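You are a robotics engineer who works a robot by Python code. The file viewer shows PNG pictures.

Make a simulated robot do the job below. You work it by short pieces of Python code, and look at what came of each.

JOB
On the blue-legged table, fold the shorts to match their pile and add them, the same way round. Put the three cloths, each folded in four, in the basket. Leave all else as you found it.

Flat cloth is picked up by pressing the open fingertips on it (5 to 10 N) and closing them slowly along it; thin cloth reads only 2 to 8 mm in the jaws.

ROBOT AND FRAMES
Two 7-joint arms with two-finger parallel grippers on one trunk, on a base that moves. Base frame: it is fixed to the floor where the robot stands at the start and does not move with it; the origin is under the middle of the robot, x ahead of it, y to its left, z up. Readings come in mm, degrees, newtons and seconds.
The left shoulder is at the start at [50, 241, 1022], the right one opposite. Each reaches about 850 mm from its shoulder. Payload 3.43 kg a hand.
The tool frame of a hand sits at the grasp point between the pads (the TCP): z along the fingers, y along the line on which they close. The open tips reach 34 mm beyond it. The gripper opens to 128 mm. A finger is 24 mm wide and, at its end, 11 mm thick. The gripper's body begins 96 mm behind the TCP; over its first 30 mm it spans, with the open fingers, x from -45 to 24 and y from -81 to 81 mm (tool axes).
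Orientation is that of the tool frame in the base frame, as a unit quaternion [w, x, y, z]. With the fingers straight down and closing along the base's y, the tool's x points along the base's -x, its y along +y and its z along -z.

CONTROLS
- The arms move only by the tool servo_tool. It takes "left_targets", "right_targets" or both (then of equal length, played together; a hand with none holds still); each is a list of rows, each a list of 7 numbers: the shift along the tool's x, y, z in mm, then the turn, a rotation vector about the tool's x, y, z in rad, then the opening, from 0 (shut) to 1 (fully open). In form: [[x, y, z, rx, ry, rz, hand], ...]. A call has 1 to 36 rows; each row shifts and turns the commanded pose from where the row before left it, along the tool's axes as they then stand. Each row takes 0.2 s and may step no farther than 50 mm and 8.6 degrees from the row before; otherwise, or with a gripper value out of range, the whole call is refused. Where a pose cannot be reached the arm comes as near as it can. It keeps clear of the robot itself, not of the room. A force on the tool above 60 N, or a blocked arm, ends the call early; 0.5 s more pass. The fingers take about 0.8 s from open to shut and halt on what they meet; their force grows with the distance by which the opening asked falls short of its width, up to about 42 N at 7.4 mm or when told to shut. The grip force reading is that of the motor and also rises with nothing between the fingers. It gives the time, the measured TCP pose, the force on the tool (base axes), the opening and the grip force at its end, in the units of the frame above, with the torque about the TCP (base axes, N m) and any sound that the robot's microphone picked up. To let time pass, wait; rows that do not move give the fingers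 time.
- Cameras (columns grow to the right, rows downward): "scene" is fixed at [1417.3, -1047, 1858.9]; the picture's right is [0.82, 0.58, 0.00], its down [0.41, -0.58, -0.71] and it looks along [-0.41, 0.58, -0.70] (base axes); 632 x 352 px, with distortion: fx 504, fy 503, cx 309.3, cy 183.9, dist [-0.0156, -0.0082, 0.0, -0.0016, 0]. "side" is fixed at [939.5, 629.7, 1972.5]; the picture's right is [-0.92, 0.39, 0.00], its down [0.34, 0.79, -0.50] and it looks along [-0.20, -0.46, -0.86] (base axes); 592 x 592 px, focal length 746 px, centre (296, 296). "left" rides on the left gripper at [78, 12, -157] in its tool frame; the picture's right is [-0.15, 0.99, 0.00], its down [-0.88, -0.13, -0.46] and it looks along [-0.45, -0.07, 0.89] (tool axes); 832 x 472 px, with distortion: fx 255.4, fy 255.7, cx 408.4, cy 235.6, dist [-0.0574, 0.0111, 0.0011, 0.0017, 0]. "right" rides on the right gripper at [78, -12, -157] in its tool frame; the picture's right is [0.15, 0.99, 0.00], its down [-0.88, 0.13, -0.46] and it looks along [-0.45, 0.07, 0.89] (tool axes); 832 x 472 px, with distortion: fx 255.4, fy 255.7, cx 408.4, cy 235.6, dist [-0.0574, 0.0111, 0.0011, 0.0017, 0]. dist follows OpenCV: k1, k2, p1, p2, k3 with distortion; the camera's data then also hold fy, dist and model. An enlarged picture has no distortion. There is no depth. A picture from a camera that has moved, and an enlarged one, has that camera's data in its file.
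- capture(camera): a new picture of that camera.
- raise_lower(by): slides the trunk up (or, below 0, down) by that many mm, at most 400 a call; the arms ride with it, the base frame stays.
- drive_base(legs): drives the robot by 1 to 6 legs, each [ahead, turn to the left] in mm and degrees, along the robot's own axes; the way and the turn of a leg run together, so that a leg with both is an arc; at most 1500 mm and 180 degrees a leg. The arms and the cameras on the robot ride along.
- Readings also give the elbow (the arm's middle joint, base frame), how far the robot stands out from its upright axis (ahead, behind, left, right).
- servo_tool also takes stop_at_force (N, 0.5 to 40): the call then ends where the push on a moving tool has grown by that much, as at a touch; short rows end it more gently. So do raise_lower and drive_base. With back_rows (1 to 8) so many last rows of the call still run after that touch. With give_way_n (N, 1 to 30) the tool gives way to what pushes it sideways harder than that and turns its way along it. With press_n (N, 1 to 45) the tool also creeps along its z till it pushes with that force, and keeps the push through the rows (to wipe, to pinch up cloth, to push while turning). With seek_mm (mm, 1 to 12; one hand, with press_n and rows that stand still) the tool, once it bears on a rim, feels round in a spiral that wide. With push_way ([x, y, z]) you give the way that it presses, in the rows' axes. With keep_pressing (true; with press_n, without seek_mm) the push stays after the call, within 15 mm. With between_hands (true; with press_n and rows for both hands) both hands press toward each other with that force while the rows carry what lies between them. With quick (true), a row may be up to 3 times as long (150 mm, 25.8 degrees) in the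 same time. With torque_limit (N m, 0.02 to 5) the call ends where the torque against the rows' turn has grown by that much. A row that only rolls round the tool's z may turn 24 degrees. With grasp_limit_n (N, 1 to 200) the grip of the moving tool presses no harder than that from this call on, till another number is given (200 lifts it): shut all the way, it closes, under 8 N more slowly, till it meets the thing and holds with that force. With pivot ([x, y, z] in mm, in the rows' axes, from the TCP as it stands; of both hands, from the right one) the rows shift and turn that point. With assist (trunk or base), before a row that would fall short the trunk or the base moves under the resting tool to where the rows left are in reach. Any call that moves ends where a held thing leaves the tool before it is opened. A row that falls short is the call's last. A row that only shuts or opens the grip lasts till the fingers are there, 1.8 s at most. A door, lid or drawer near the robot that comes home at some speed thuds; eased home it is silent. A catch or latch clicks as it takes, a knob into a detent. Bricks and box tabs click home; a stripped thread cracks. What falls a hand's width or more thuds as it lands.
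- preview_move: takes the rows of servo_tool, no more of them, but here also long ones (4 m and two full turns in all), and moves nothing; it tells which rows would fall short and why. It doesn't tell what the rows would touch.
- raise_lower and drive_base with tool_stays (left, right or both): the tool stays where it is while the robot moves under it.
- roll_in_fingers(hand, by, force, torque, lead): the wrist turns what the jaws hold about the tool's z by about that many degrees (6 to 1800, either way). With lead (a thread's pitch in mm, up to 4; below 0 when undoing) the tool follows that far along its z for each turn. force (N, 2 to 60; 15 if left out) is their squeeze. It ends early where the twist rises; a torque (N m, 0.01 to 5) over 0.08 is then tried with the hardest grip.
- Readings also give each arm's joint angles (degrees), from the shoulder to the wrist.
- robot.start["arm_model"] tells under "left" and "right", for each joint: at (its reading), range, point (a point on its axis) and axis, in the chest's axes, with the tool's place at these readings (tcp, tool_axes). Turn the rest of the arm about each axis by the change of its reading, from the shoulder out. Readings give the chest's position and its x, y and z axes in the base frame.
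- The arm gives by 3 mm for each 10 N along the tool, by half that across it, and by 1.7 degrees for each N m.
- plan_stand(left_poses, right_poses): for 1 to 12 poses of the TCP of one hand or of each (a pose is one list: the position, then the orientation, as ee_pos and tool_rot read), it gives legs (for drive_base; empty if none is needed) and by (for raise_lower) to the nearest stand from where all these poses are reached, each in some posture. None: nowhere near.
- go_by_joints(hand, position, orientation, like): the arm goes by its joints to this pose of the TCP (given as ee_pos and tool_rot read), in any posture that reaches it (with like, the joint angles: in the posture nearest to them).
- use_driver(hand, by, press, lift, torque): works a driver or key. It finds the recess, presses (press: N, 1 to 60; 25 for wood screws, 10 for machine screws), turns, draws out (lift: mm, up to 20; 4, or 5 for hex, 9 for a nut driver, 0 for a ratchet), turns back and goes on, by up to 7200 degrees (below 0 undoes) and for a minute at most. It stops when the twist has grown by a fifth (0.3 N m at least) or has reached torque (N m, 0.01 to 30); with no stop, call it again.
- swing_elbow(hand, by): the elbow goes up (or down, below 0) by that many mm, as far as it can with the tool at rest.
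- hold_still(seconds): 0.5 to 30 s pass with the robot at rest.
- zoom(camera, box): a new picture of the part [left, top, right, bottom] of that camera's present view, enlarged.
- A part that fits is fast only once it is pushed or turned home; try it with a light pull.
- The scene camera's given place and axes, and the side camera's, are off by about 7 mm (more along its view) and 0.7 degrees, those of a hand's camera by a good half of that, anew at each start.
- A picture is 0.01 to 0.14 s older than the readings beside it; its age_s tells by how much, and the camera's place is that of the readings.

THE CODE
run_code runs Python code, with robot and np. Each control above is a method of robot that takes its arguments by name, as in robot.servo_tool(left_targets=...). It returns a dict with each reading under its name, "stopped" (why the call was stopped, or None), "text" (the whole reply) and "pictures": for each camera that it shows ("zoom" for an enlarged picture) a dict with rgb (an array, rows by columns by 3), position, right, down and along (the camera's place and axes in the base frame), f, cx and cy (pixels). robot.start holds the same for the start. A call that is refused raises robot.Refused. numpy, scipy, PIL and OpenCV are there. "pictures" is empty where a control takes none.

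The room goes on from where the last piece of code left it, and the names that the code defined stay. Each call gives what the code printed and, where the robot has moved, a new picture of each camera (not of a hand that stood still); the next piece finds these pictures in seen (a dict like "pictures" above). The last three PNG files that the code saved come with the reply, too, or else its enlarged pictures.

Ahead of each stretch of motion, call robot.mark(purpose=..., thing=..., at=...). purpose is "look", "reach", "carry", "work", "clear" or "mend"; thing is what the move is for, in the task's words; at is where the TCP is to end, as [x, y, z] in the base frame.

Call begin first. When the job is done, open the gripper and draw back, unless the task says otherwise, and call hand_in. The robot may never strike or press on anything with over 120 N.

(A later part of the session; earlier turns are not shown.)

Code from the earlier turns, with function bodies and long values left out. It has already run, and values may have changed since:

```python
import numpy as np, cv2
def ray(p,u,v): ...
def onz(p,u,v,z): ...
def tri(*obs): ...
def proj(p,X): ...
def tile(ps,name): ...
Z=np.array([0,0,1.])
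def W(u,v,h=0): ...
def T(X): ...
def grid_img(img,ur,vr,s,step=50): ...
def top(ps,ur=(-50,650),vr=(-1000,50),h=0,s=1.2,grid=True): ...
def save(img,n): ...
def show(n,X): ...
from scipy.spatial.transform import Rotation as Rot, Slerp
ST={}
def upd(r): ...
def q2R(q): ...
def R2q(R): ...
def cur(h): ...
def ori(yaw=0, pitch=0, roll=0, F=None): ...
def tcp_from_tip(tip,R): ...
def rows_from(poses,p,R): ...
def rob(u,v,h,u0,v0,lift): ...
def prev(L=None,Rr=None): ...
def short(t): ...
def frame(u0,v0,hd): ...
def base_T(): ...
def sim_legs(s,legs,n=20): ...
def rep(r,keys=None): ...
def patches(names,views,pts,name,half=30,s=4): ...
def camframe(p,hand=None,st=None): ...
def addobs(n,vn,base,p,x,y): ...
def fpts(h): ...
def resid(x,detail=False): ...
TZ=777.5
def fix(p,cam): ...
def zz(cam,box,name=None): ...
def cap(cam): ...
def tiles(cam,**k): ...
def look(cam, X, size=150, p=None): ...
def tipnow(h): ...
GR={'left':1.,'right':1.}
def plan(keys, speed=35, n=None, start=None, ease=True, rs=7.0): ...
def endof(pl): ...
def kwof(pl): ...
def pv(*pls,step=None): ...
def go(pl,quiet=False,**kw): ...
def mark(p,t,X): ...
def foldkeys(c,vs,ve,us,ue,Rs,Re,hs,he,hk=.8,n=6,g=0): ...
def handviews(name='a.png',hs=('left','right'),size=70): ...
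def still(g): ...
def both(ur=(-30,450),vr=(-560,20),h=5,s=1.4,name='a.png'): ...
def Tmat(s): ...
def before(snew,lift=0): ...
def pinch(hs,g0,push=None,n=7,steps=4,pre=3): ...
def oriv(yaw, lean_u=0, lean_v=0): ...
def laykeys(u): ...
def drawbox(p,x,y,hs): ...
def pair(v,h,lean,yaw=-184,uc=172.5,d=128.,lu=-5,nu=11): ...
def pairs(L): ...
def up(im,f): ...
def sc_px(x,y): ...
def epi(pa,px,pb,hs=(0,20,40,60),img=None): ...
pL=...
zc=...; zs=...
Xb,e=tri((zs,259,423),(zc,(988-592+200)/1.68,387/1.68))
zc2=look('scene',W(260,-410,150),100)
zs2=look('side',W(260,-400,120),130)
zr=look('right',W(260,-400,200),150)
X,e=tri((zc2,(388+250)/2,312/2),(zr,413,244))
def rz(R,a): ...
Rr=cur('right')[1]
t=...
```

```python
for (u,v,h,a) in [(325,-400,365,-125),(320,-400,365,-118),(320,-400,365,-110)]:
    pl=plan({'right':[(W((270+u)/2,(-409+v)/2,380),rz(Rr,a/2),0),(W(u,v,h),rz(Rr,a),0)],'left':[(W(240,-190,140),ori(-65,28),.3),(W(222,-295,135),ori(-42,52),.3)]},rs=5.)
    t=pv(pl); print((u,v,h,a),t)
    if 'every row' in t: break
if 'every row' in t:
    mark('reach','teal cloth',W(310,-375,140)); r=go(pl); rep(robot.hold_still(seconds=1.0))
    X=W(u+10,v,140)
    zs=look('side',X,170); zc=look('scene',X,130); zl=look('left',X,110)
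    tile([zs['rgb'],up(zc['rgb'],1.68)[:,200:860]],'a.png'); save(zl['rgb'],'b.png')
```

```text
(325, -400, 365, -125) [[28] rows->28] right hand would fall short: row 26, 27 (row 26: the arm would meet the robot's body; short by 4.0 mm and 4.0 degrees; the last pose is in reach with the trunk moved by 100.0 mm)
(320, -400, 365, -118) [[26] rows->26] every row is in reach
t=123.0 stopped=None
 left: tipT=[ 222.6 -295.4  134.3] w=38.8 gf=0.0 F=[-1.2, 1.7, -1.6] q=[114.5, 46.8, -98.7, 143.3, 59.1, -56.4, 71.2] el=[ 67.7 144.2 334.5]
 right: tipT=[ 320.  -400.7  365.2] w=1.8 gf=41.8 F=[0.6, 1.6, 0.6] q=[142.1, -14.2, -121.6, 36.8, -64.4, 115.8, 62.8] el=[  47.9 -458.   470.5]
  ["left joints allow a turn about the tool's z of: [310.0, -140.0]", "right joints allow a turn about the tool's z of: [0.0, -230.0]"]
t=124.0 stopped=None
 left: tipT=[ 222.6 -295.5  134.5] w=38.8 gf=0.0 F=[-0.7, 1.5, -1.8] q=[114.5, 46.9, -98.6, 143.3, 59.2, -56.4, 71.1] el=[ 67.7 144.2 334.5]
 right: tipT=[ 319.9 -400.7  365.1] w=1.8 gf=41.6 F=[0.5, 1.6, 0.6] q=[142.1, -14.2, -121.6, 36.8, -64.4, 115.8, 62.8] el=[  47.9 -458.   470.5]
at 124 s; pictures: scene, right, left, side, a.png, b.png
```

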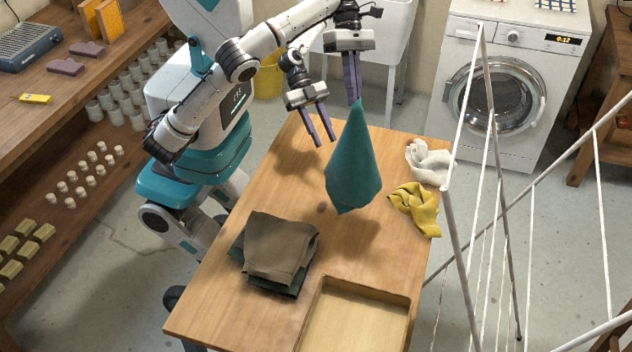

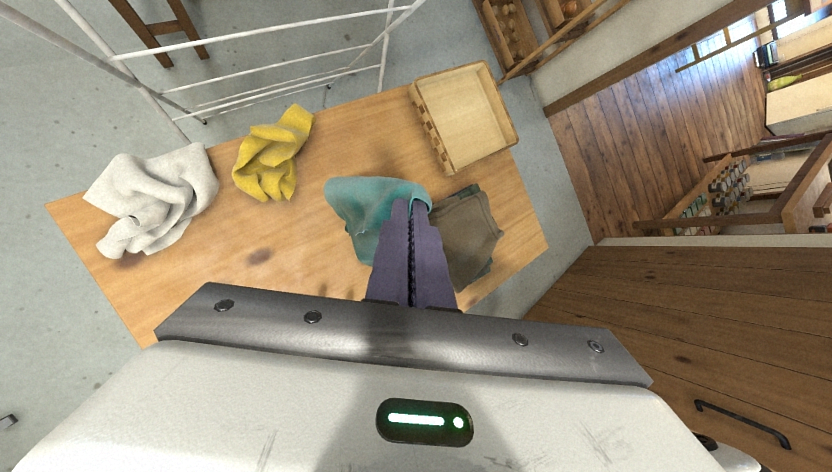

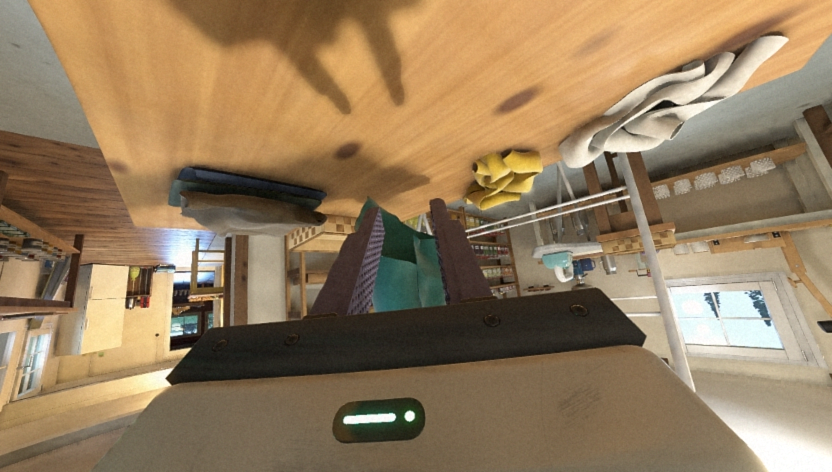

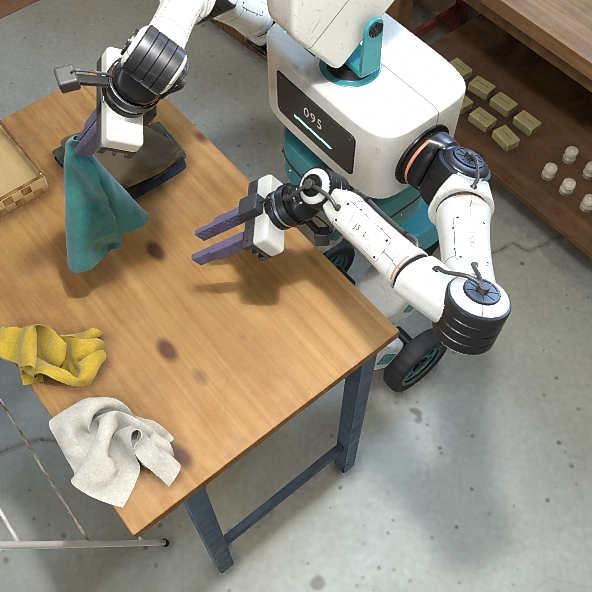

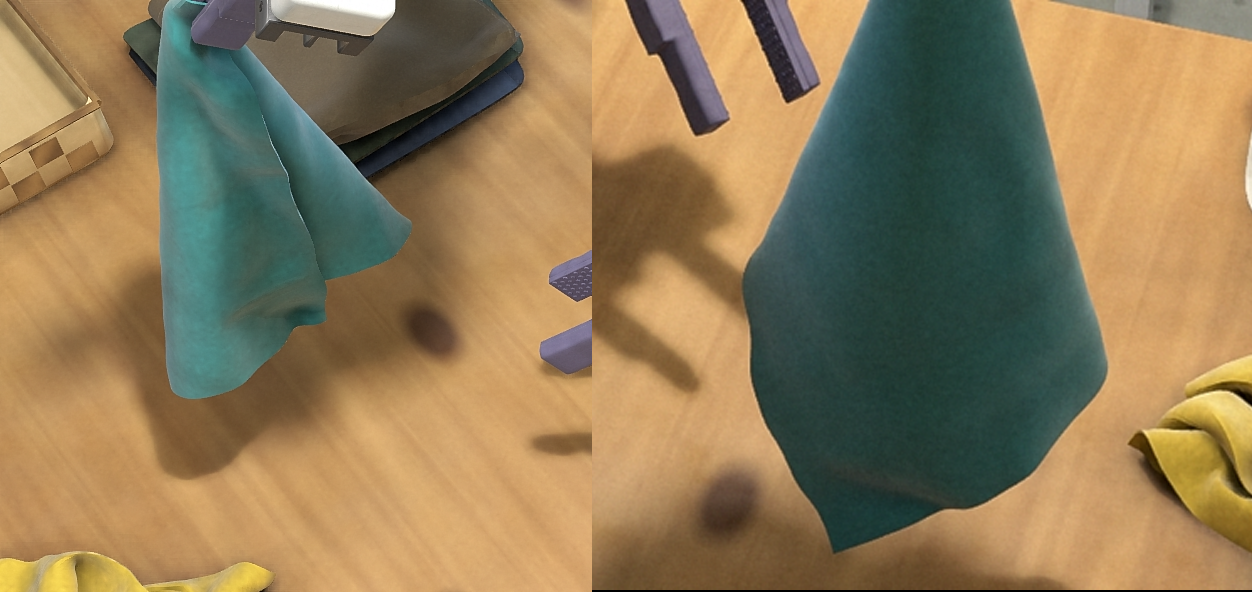

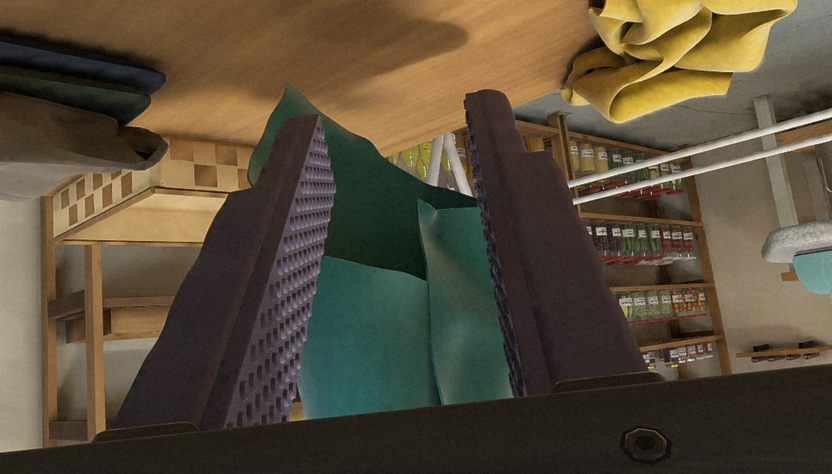

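```python
X4,e=tri((zl,418,198),(zs,324,322)); print(T(X4),e)
zs2=look('side',X4,60); zl2=look('left',X4,45); zr=look('right',X4,70)
im=None
for px in[(418,198),(422,240),(427,280),(437,210),(475,208)]: im=epi(zl,px,zs2,hs=(100,120,140,160),img=im)
ir=zr['rgb'].copy(); cv2.circle(ir,tuple(np.round(proj(zr,X4)).astype(int)),3,(255,0,0),-1)
il=zl2['rgb'].copy(); cv2.circle(il,tuple(np.round(proj(zl2,X4)).astype(int)),3,(255,0,0),-1)
i2=zs2['rgb'].copy(); cv2.circle(i2,tuple(np.round(proj(zs2,X4)).astype(int)),3,(255,0,0),-1)
tile([i2,il],'a.png'); save(ir,'b.png')
```

```text
[ 323.5 -389.4  123. ] [0.9, 0.9]
at 124 s; pictures: a.png, b.png
```

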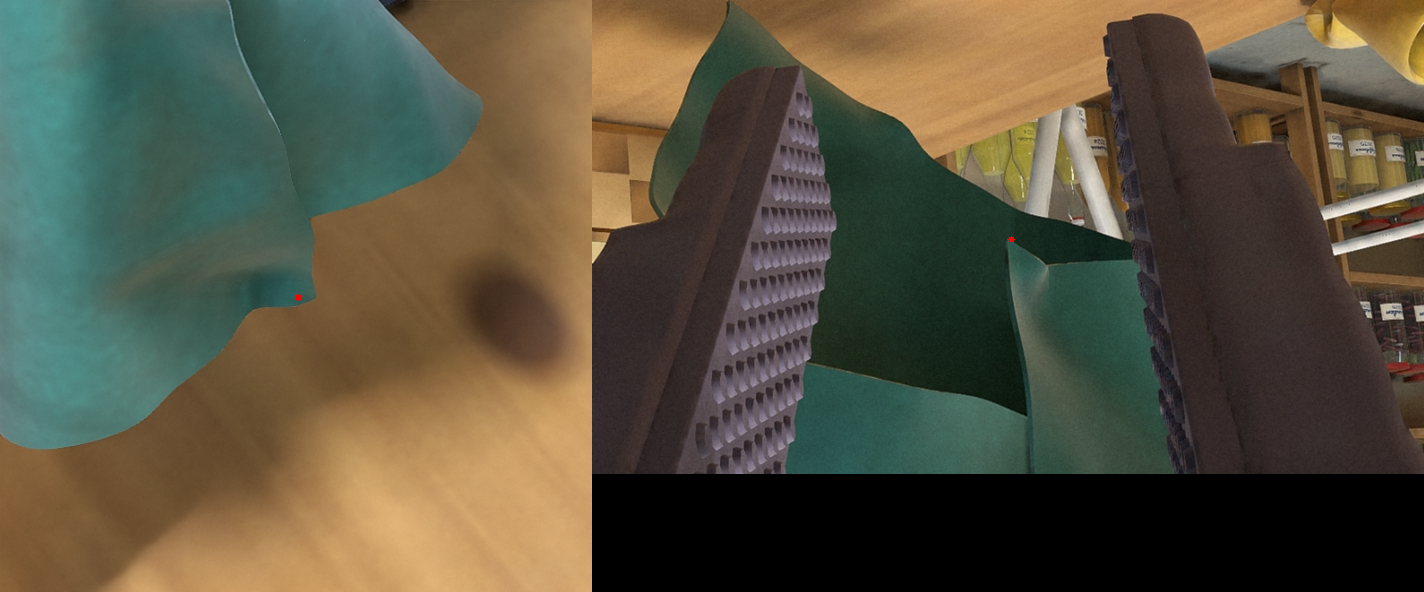

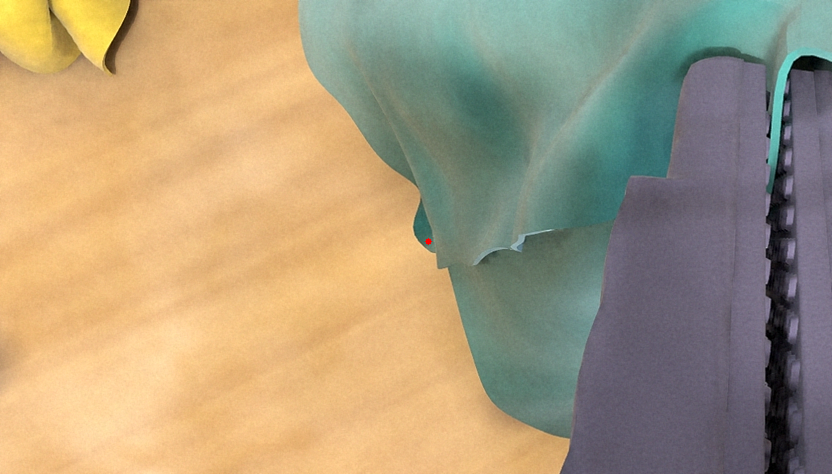

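```python
X4b,e=tri((zs2,315,298),(zl2,1008-592,241)); print(T(X4b),e)
RLg=ori(-35,58); d=RLg[:,2].copy(); d[2]=0; d/=np.linalg.norm(d)
tip=X4b+16*d+5*Z+2*RLg[:,1]; g=30/128
pl=plan({'left':[(tip-45*d+6*Z,RLg,g),(tip,RLg,g)]},speed=20)
t=pv(pl); print(t,T(tip))
if 'every row' in t:
    mark('reach','teal cloth',pl['left'][-1][0]); r=go(pl)
    tile([look('side',tip,60)['rgb'],look('left',tip,45)['rgb']],'a.png')
```

```text
[ 319.8 -385.9  124.1] [0.6, 0.6]
[[10] rows->10] every row is in reach [ 334.1 -393.5  129.1]
t=126.9 stopped=None
 left: tipT=[ 334.2 -393.5  129.1] w=29.7 gf=0.1 F=[-0.4, 3.6, -2.9] q=[104.9, 23.1, -99.2, 118.1, 42.6, -58.6, 80.7] el=[143.9  35.1 315.5]
 right: tipT=[ 319.9 -400.7  365.1] w=1.8 gf=42.5 F=[0.4, 1.9, 0.6] q=[142.1, -14.2, -121.6, 36.8, -64.4, 115.8, 62.8] el=[  47.9 -458.   470.5]
  ["left joints allow a turn about the tool's z of: [340.0, -170.0]"]
at 127 s; pictures: scene, left, side, a.png
```

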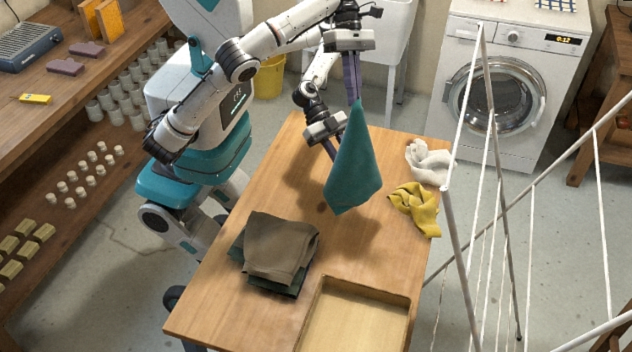

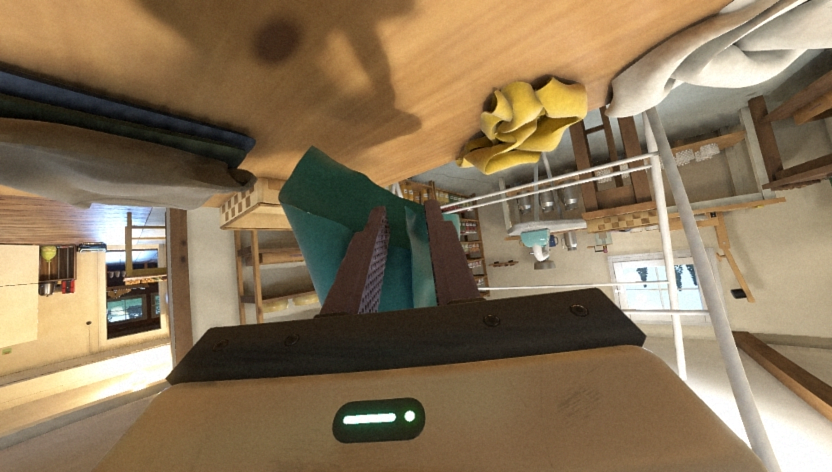

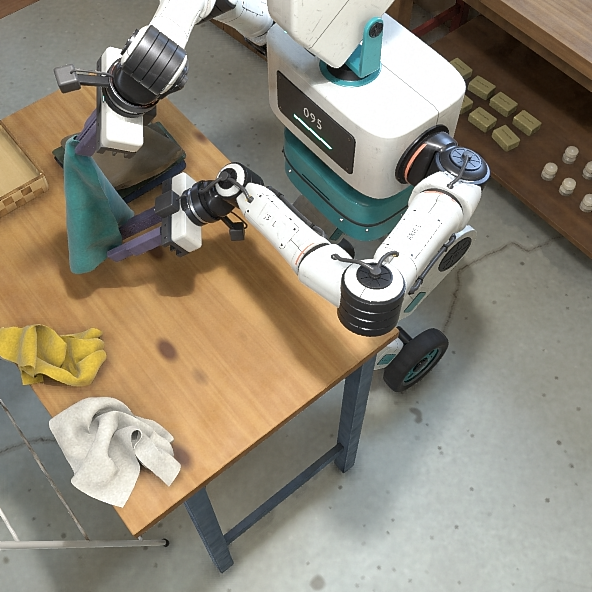

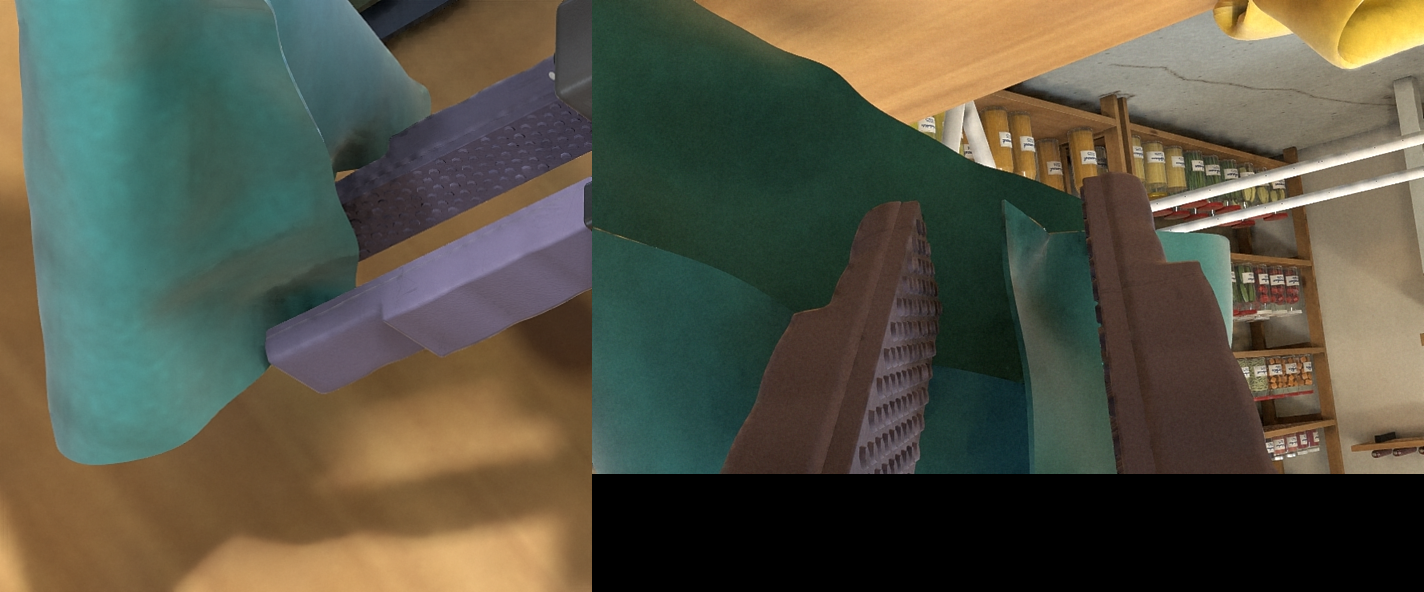

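```python
p,R,_=cur('left')
r=go({'left':[(p+3*R[:,2]+2*Z,R,.12),(p+5*R[:,2]+3*Z,R,0),(p+5*R[:,2]+3*Z,R,0),(p+5*R[:,2]+3*Z,R,0)]})
BOX=np.array([[x,y,z] for x in(-45,24) for y in(-81,81) for z in(-96,-140)]+[[x,y,z] for x in(60,105) for y in(-30,30) for z in(-135,-185)])
def lowest(pl):
    return {h:round(float(min((p+BOX@R.T)[:,2].min() for p,R,g in v)-TZ)) for h,v in pl.items()}
def two(u,h,lu,vc=-290,d=234,yl=-90,yr=-270,il=10,ir=35):
    return {'left':(W(u,vc+d/2,h),oriv(yl,lu,-il),0),'right':(W(u,vc-d/2,h),oriv(yr,lu,ir),0)}
Rl=cur('left')[1];Rr=cur('right')[1]
def mid(A,B,t): return Slerp([0,1],Rot.from_matrix([A,B]))(t).as_matrix()
for ir,lu0 in[(35,10),(25,10),(35,25)]:
    e=two(170,280,lu0,ir=ir)
    k={'left':[(W(290,-280,165),mid(Rl,e['left'][1],.4),0),e['left']],'right':[(W(280,-420,335),mid(Rr,e['right'][1],.4),0),e['right']]}
    pS=plan(k,speed=28,rs=6)
    print(max(np.linalg.norm((a[0]+34*a[1][:,2])-(b[0]+34*b[1][:,2])) for a,b in zip(pS['left'],pS['right'])))
    pY=plan(pairs([two(185,235,lu0,ir=ir),two(270,185,5,ir=ir),two(350,125,0,ir=ir)]),start=endof(pS),speed=25)
    pZ=plan(pairs([two(300,95,20,ir=ir),two(255,50,35,ir=ir),two(238,16,42,ir=ir)]),start=endof(pY),speed=25)
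    print(ir,lu0,pv(pS,pY,pZ),lowest(pZ))
save(look('left',tipnow('left'),45)['rgb'],'a.png')
```

```text
t=128.8 stopped=None
 left: tipT=[ 337.6 -396.2  129.3] w=1.8 gf=41.1 F=[-1.1, 1.9, -1.1] q=[104.8, 22.6, -99.1, 117.2, 42.7, -58.2, 80.3] el=[145.2  32.6 315.5]
 right: tipT=[ 319.9 -400.7  365.1] w=1.8 gf=41.7 F=[0.4, 1.9, 0.5] q=[142.1, -14.2, -121.6, 36.8, -64.4, 115.8, 62.8] el=[  47.9 -458.   470.5]
  ["left joints allow a turn about the tool's z of: [340.0, -160.0]"]
234.21917815177434
35 10 [[18, 12, 9] rows->36] left hand would fall short: row 35, 36 (row 35: joint 4 at its end ; short by 9.0 mm and 2.0 degrees; the last pose is in reach with the trunk moved by 100.0 mm)
right hand would fall short: row 33, 34, 35, 36 (row 33: joint 3, 7 at its end ; short by 28.0 mm and 6.0 degrees; the last pose is in reach with the trunk moved by 50.0 mm) {'left': 54, 'right': 37}
234.07621874669056
25 10 [[17, 12, 9] rows->36] left hand would fall short: row 35, 36 (row 35: joint 4 at its end ; short by 9.0 mm and 2.0 degrees; the last pose is in reach with the trunk moved by 100.0 mm)
right hand would fall short: row 33, 34, 35, 36 (row 33: joint 3, 7 at its end ; short by 30.0 mm and 6.0 degrees; the last pose is in reach with the trunk moved by 50.0 mm) {'left': 54, 'right': 44}
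234.3462556591292
35 25 [[19, 12, 9] rows->36] left hand would fall short: row 35, 36 (row 35: joint 4 at its end ; short by 9.0 mm and 2.0 degrees; the last pose is in reach with the trunk moved by 100.0 mm)
right hand would fall short: row 33, 35, 36 (row 33: joint 7 at its end ; short by 26.0 mm and 5.0 degrees; the last pose is in reach with the trunk moved by 50.0 mm) {'left': 54, 'right': 37}
at 129 s; pictures: scene, left, side, a.png
```

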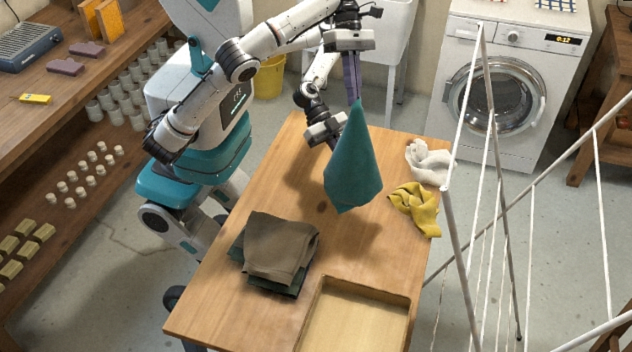

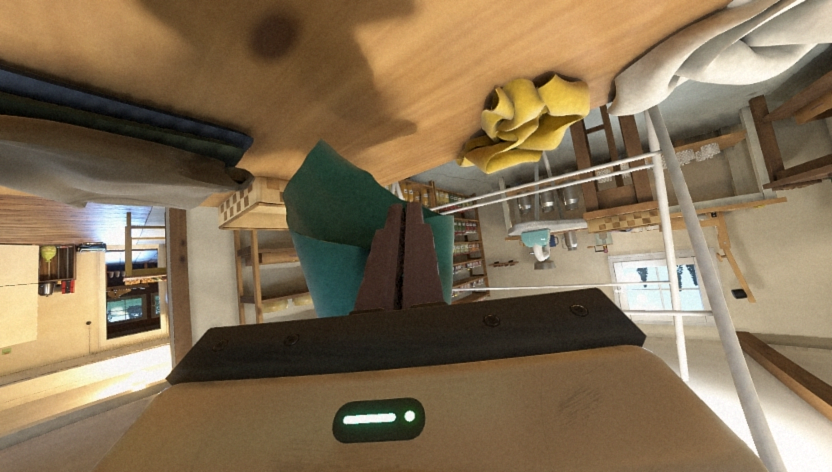

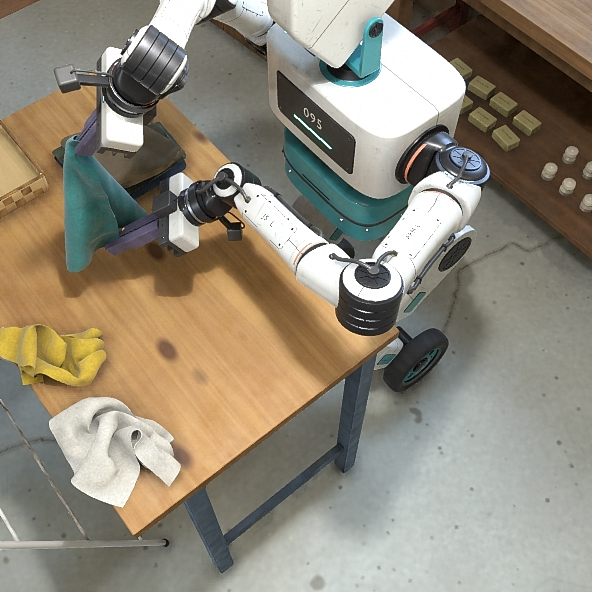

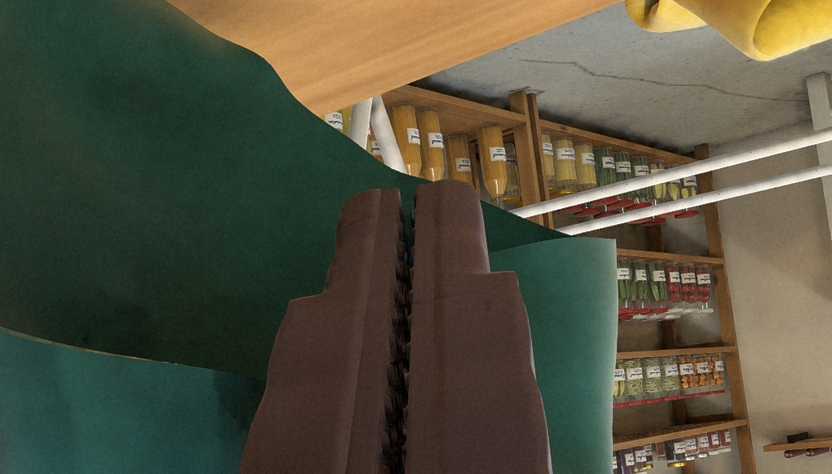

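```python
for ir,yr,il,lue in[(35,-250,20,38),(35,-240,20,38),(35,-240,25,35),(35,-230,25,35)]:
    kw=dict(ir=ir,yr=yr,il=il)
    e=two(170,280,10,**kw)
    k={'left':[(W(290,-280,165),mid(Rl,e['left'][1],.4),0),e['left']],'right':[(W(280,-420,335),mid(Rr,e['right'][1],.4),0),e['right']]}
    pS=plan(k,speed=25,rs=6)
    pY=plan(pairs([two(185,235,10,**kw),two(275,185,5,**kw),two(360,125,0,**kw)]),start=endof(pS),speed=25)
    pZ=plan(pairs([two(310,95,18,**kw),two(265,50,30,**kw),two(248,16,lue,**kw)]),start=endof(pY),speed=25)
    t=pv(pS,pY,pZ); print(kw,lue,t,lowest(pZ))
    if 'every row' in t: break
if 'every row' in t:
    mark('work','teal cloth',pS['right'][-1][0]); r=go(pS)
    X=W(170,-290,170)
    zs=look('side',X,200); zc=look('scene',X,170)
    tile([zs['rgb'],up(zc['rgb'],1.68)[:,100:960]],'a.png')
```

```text
{'ir': 35, 'yr': -250, 'il': 20} 38 [[16, 13, 9] rows->36] every row is in reach {'left': 57, 'right': 37}
t=133.8 stopped=None
 left: tipT=[ 169.6 -172.9  281.4] w=1.8 gf=42.1 F=[0.9, -3.5, -2.7] q=[135.9, 50.9, -88.0, 108.1, 130.4, -92.1, -21.4] el=[  6.8 160.2 396.6]
 right: tipT=[ 168.1 -404.5  280.2] w=1.8 gf=42.1 F=[-0.8, 5.8, -1.1] q=[151.0, 55.2, -111.1, 114.0, -37.3, 69.0, 130.4] el=[ -44.2 -793.6  408.5]
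  ["left joints allow a turn about the tool's z of: [160.0, -210.0]", "right joints allow a turn about the tool's z of: [50.0, -320.0]"]
at 134 s; pictures: scene, right, left, side, a.png
```

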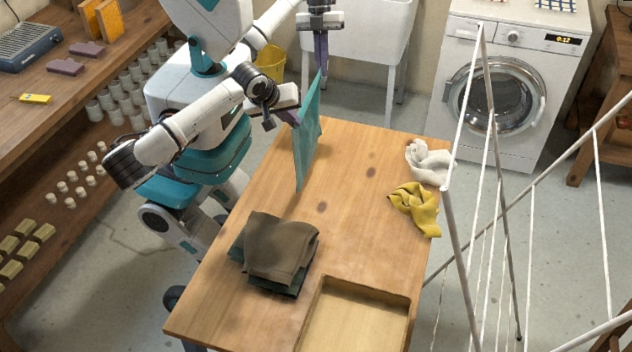

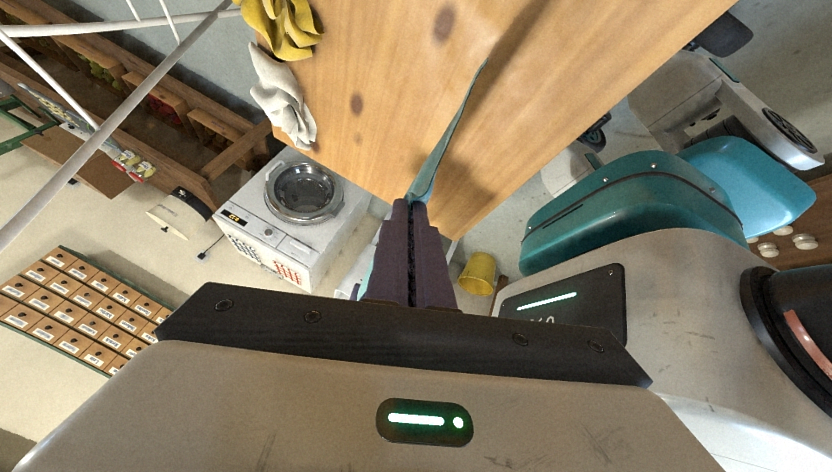

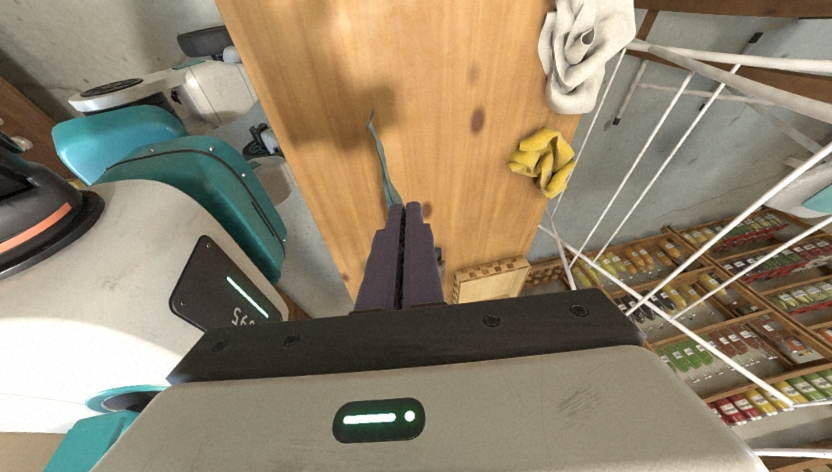

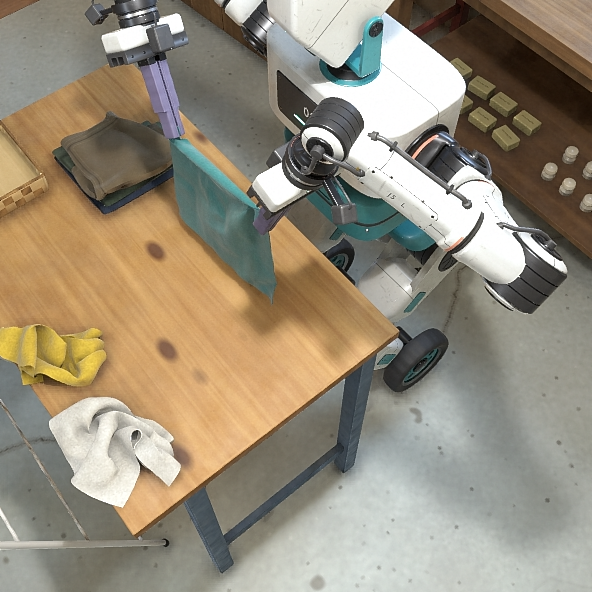

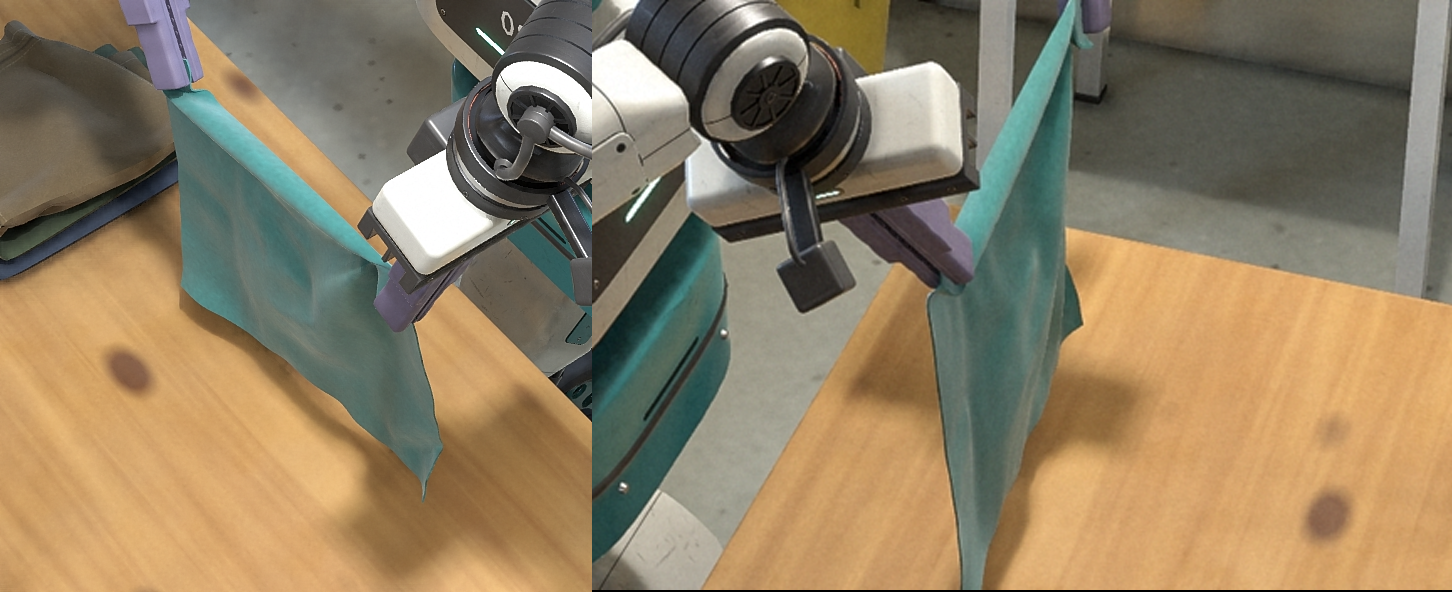

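```python
X,e=tri((zs,424,500),(zc,(1082-592+100)/1.68,323/1.68)); print(T(X),e)
pr_=cap('right'); pl_=cap('left')
X2,e=tri((zs,182,288),(pr_,487,59)); print(T(X2),e)
X3,e=tri((zs,424,500),(pl_,373,110)); print(T(X3),e)
```

```text
[ 167.1 -164.7   56.5] [2.4, 2.4]
[ 181.6 -433.3   41.7] [4.4, 4.4]
[ 166.9 -162.9   63. ] [0.8, 0.8]
at 137 s; pictures: none, as the robot has not moved
```

```python
kw=dict(ir=35,yr=-250,il=20,d=229,vc=-288.5)
pY=plan(pairs([two(178,228,10,**kw),two(225,200,8,**kw),two(290,165,4,**kw),two(362,120,0,**kw)]),speed=22)
t=pv(pY); print(t)
if 'every row' in t:
    r=go(pY)
    ur=(150,420);vr=(-470,-110)
    save(np.vstack([np.hstack([top(tiles(c,ur=ur,vr=vr),ur=ur,vr=vr,h=2,s=2) for c in cs]) for cs in(('side','scene'),('left','right'))]),'a.png')
```

```text
[[15] rows->15] every row is in reach
t=139.9 stopped=None
 left: tipT=[ 362.1 -174.4  120.7] w=1.8 gf=41.8 F=[0.6, -3.3, -1.6] q=[108.6, 33.3, -97.2, 71.1, 119.4, -85.5, -51.7] el=[116.9  84.8 328.5]
 right: tipT=[ 362.4 -404.7  121. ] w=1.8 gf=42.2 F=[-1.2, 5.5, 1.2] q=[114.7, 34.3, -113.8, 73.0, -37.5, 69.2, 97.4] el=[ 102.3 -710.8  348.5]
  ["left joints allow a turn about the tool's z of: [120.0, -240.0]", "right joints allow a turn about the tool's z of: [90.0, -280.0]"]
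at 140 s; pictures: scene, right, left, side, a.png
```

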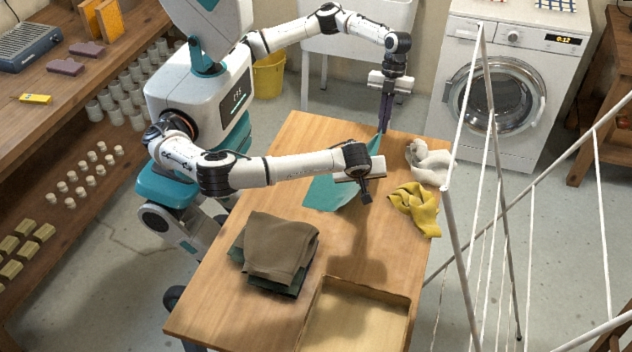

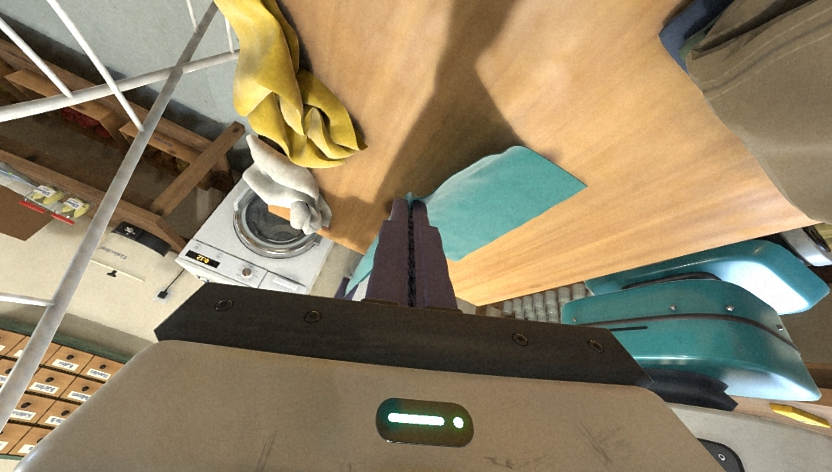

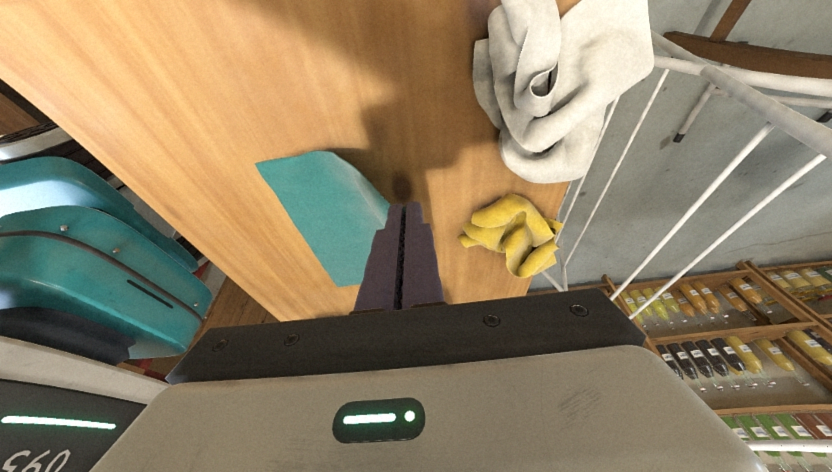

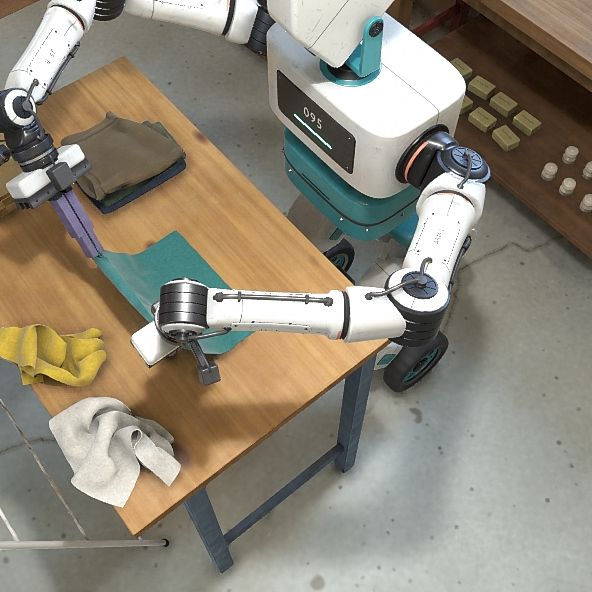

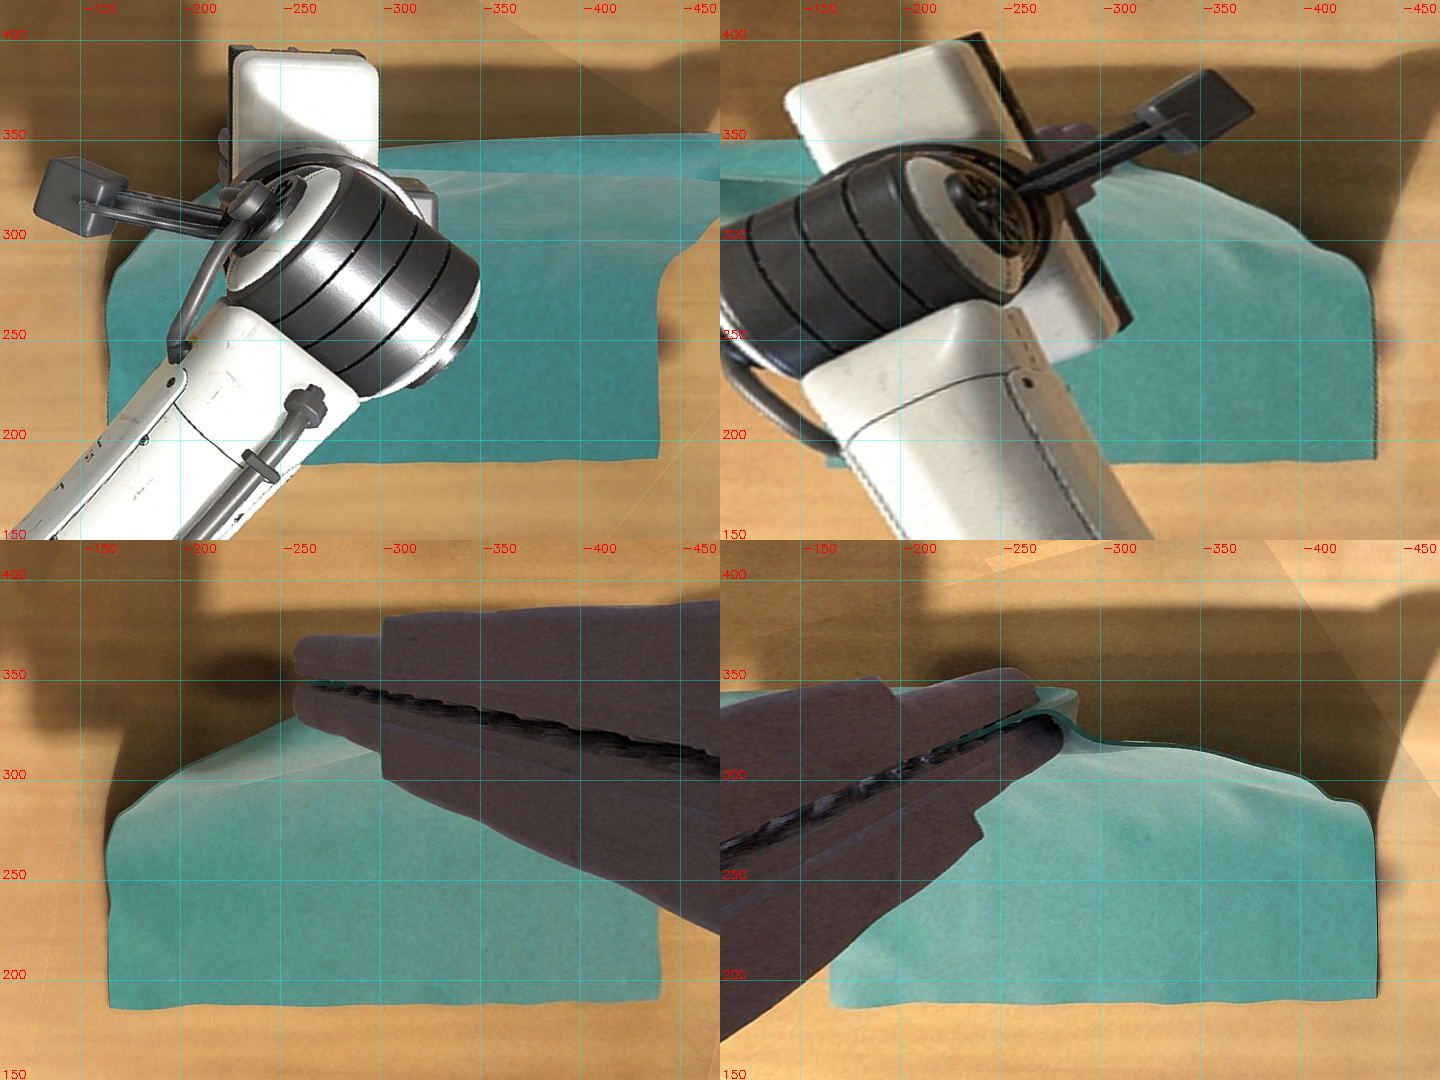

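```python
for lue,k2 in[(38,{}),(32,{}),(32,dict(il=30,yr=-240)),(26,dict(il=30,yr=-235)),(20,dict(il=30,yr=-235))]:
    kw=dict(ir=35,yr=-250,il=20,d=229,vc=-289); kw.update(k2)
    pZ=plan(pairs([two(320,118,lue*.3,**kw),two(262,90,lue*.6,**kw),two(222,48,lue*.9,**kw),two(210,20,lue,**kw)]),speed=22)
    t=pv(pZ); print(lue,k2,t,lowest(pZ))
    if 'every row' in t: break
def quad(ur=(150,420),vr=(-470,-110),h=4,s=2,name='a.png'):
    save(np.vstack([np.hstack([top(tiles(c,ur=ur,vr=vr),ur=ur,vr=vr,h=h,s=s) for c in cs]) for cs in(('side','scene'),('left','right'))]),name)
if 'every row' in t:
    r=go(pZ); quad()
```

```text
38 {} [[11] rows->11] left hand would fall short: row 9, 10, 11 (row 9: joint 4 at its end ; short by 17.0 mm and 3.0 degrees; the last pose is in reach with the trunk moved by -150.0 mm)
right hand would fall short: row 9, 10, 11 (row 9: joint 4, 7 at its end ; short by 16.0 mm and 3.0 degrees; the last pose is in reach with the trunk moved by 100.0 mm) {'left': 61, 'right': 41}
32 {} [[11] rows->11] left hand would fall short: row 10, 11 (row 10: joint 4 at its end ; short by 13.0 mm and 1.0 degrees; the last pose is in reach with the trunk moved by -100.0 mm)
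right hand would fall short: row 10, 11 (row 10: joint 4, 7 at its end ; short by 12.0 mm and 1.0 degrees; the last pose is in reach with the trunk moved by 50.0 mm) {'left': 75, 'right': 52}
32 {'il': 30, 'yr': -240} [[11] rows->11] left hand would fall short: row 10, 11 (row 10: joint 4 at its end ; short by 16.0 mm and 2.0 degrees; the last pose is in reach with the trunk moved by 100.0 mm)
right hand would fall short: row 10, 11 (row 10: joint 4 at its end ; short by 10.0 mm and 1.0 degrees; the last pose is in reach with the trunk moved by 50.0 mm) {'left': 66, 'right': 50}
26 {'il': 30, 'yr': -235} [[12] rows->12] every row is in reach {'left': 78, 'right': 59}
t=142.9 stopped=None
 left: tipT=[ 210.8 -174.3   19.4] w=1.8 gf=41.8 F=[0.5, -2.6, -1.3] q=[103.9, 71.6, -108.5, 142.4, 68.4, -49.2, -3.8] el=[-25.3 220.8 266.5]
 right: tipT=[ 209.9 -403.4   20.7] w=1.8 gf=42.4 F=[0.3, 5.6, 2.3] q=[109.9, 64.4, -118.0, 141.9, -118.9, 40.5, 153.0] el=[   0.4 -822.5  286.5]
  ["left joints allow a turn about the tool's z of: [180.0, -180.0]", "right joints allow a turn about the tool's z of: [20.0, -340.0]"]
at 143 s; pictures: scene, right, left, side, a.png
```

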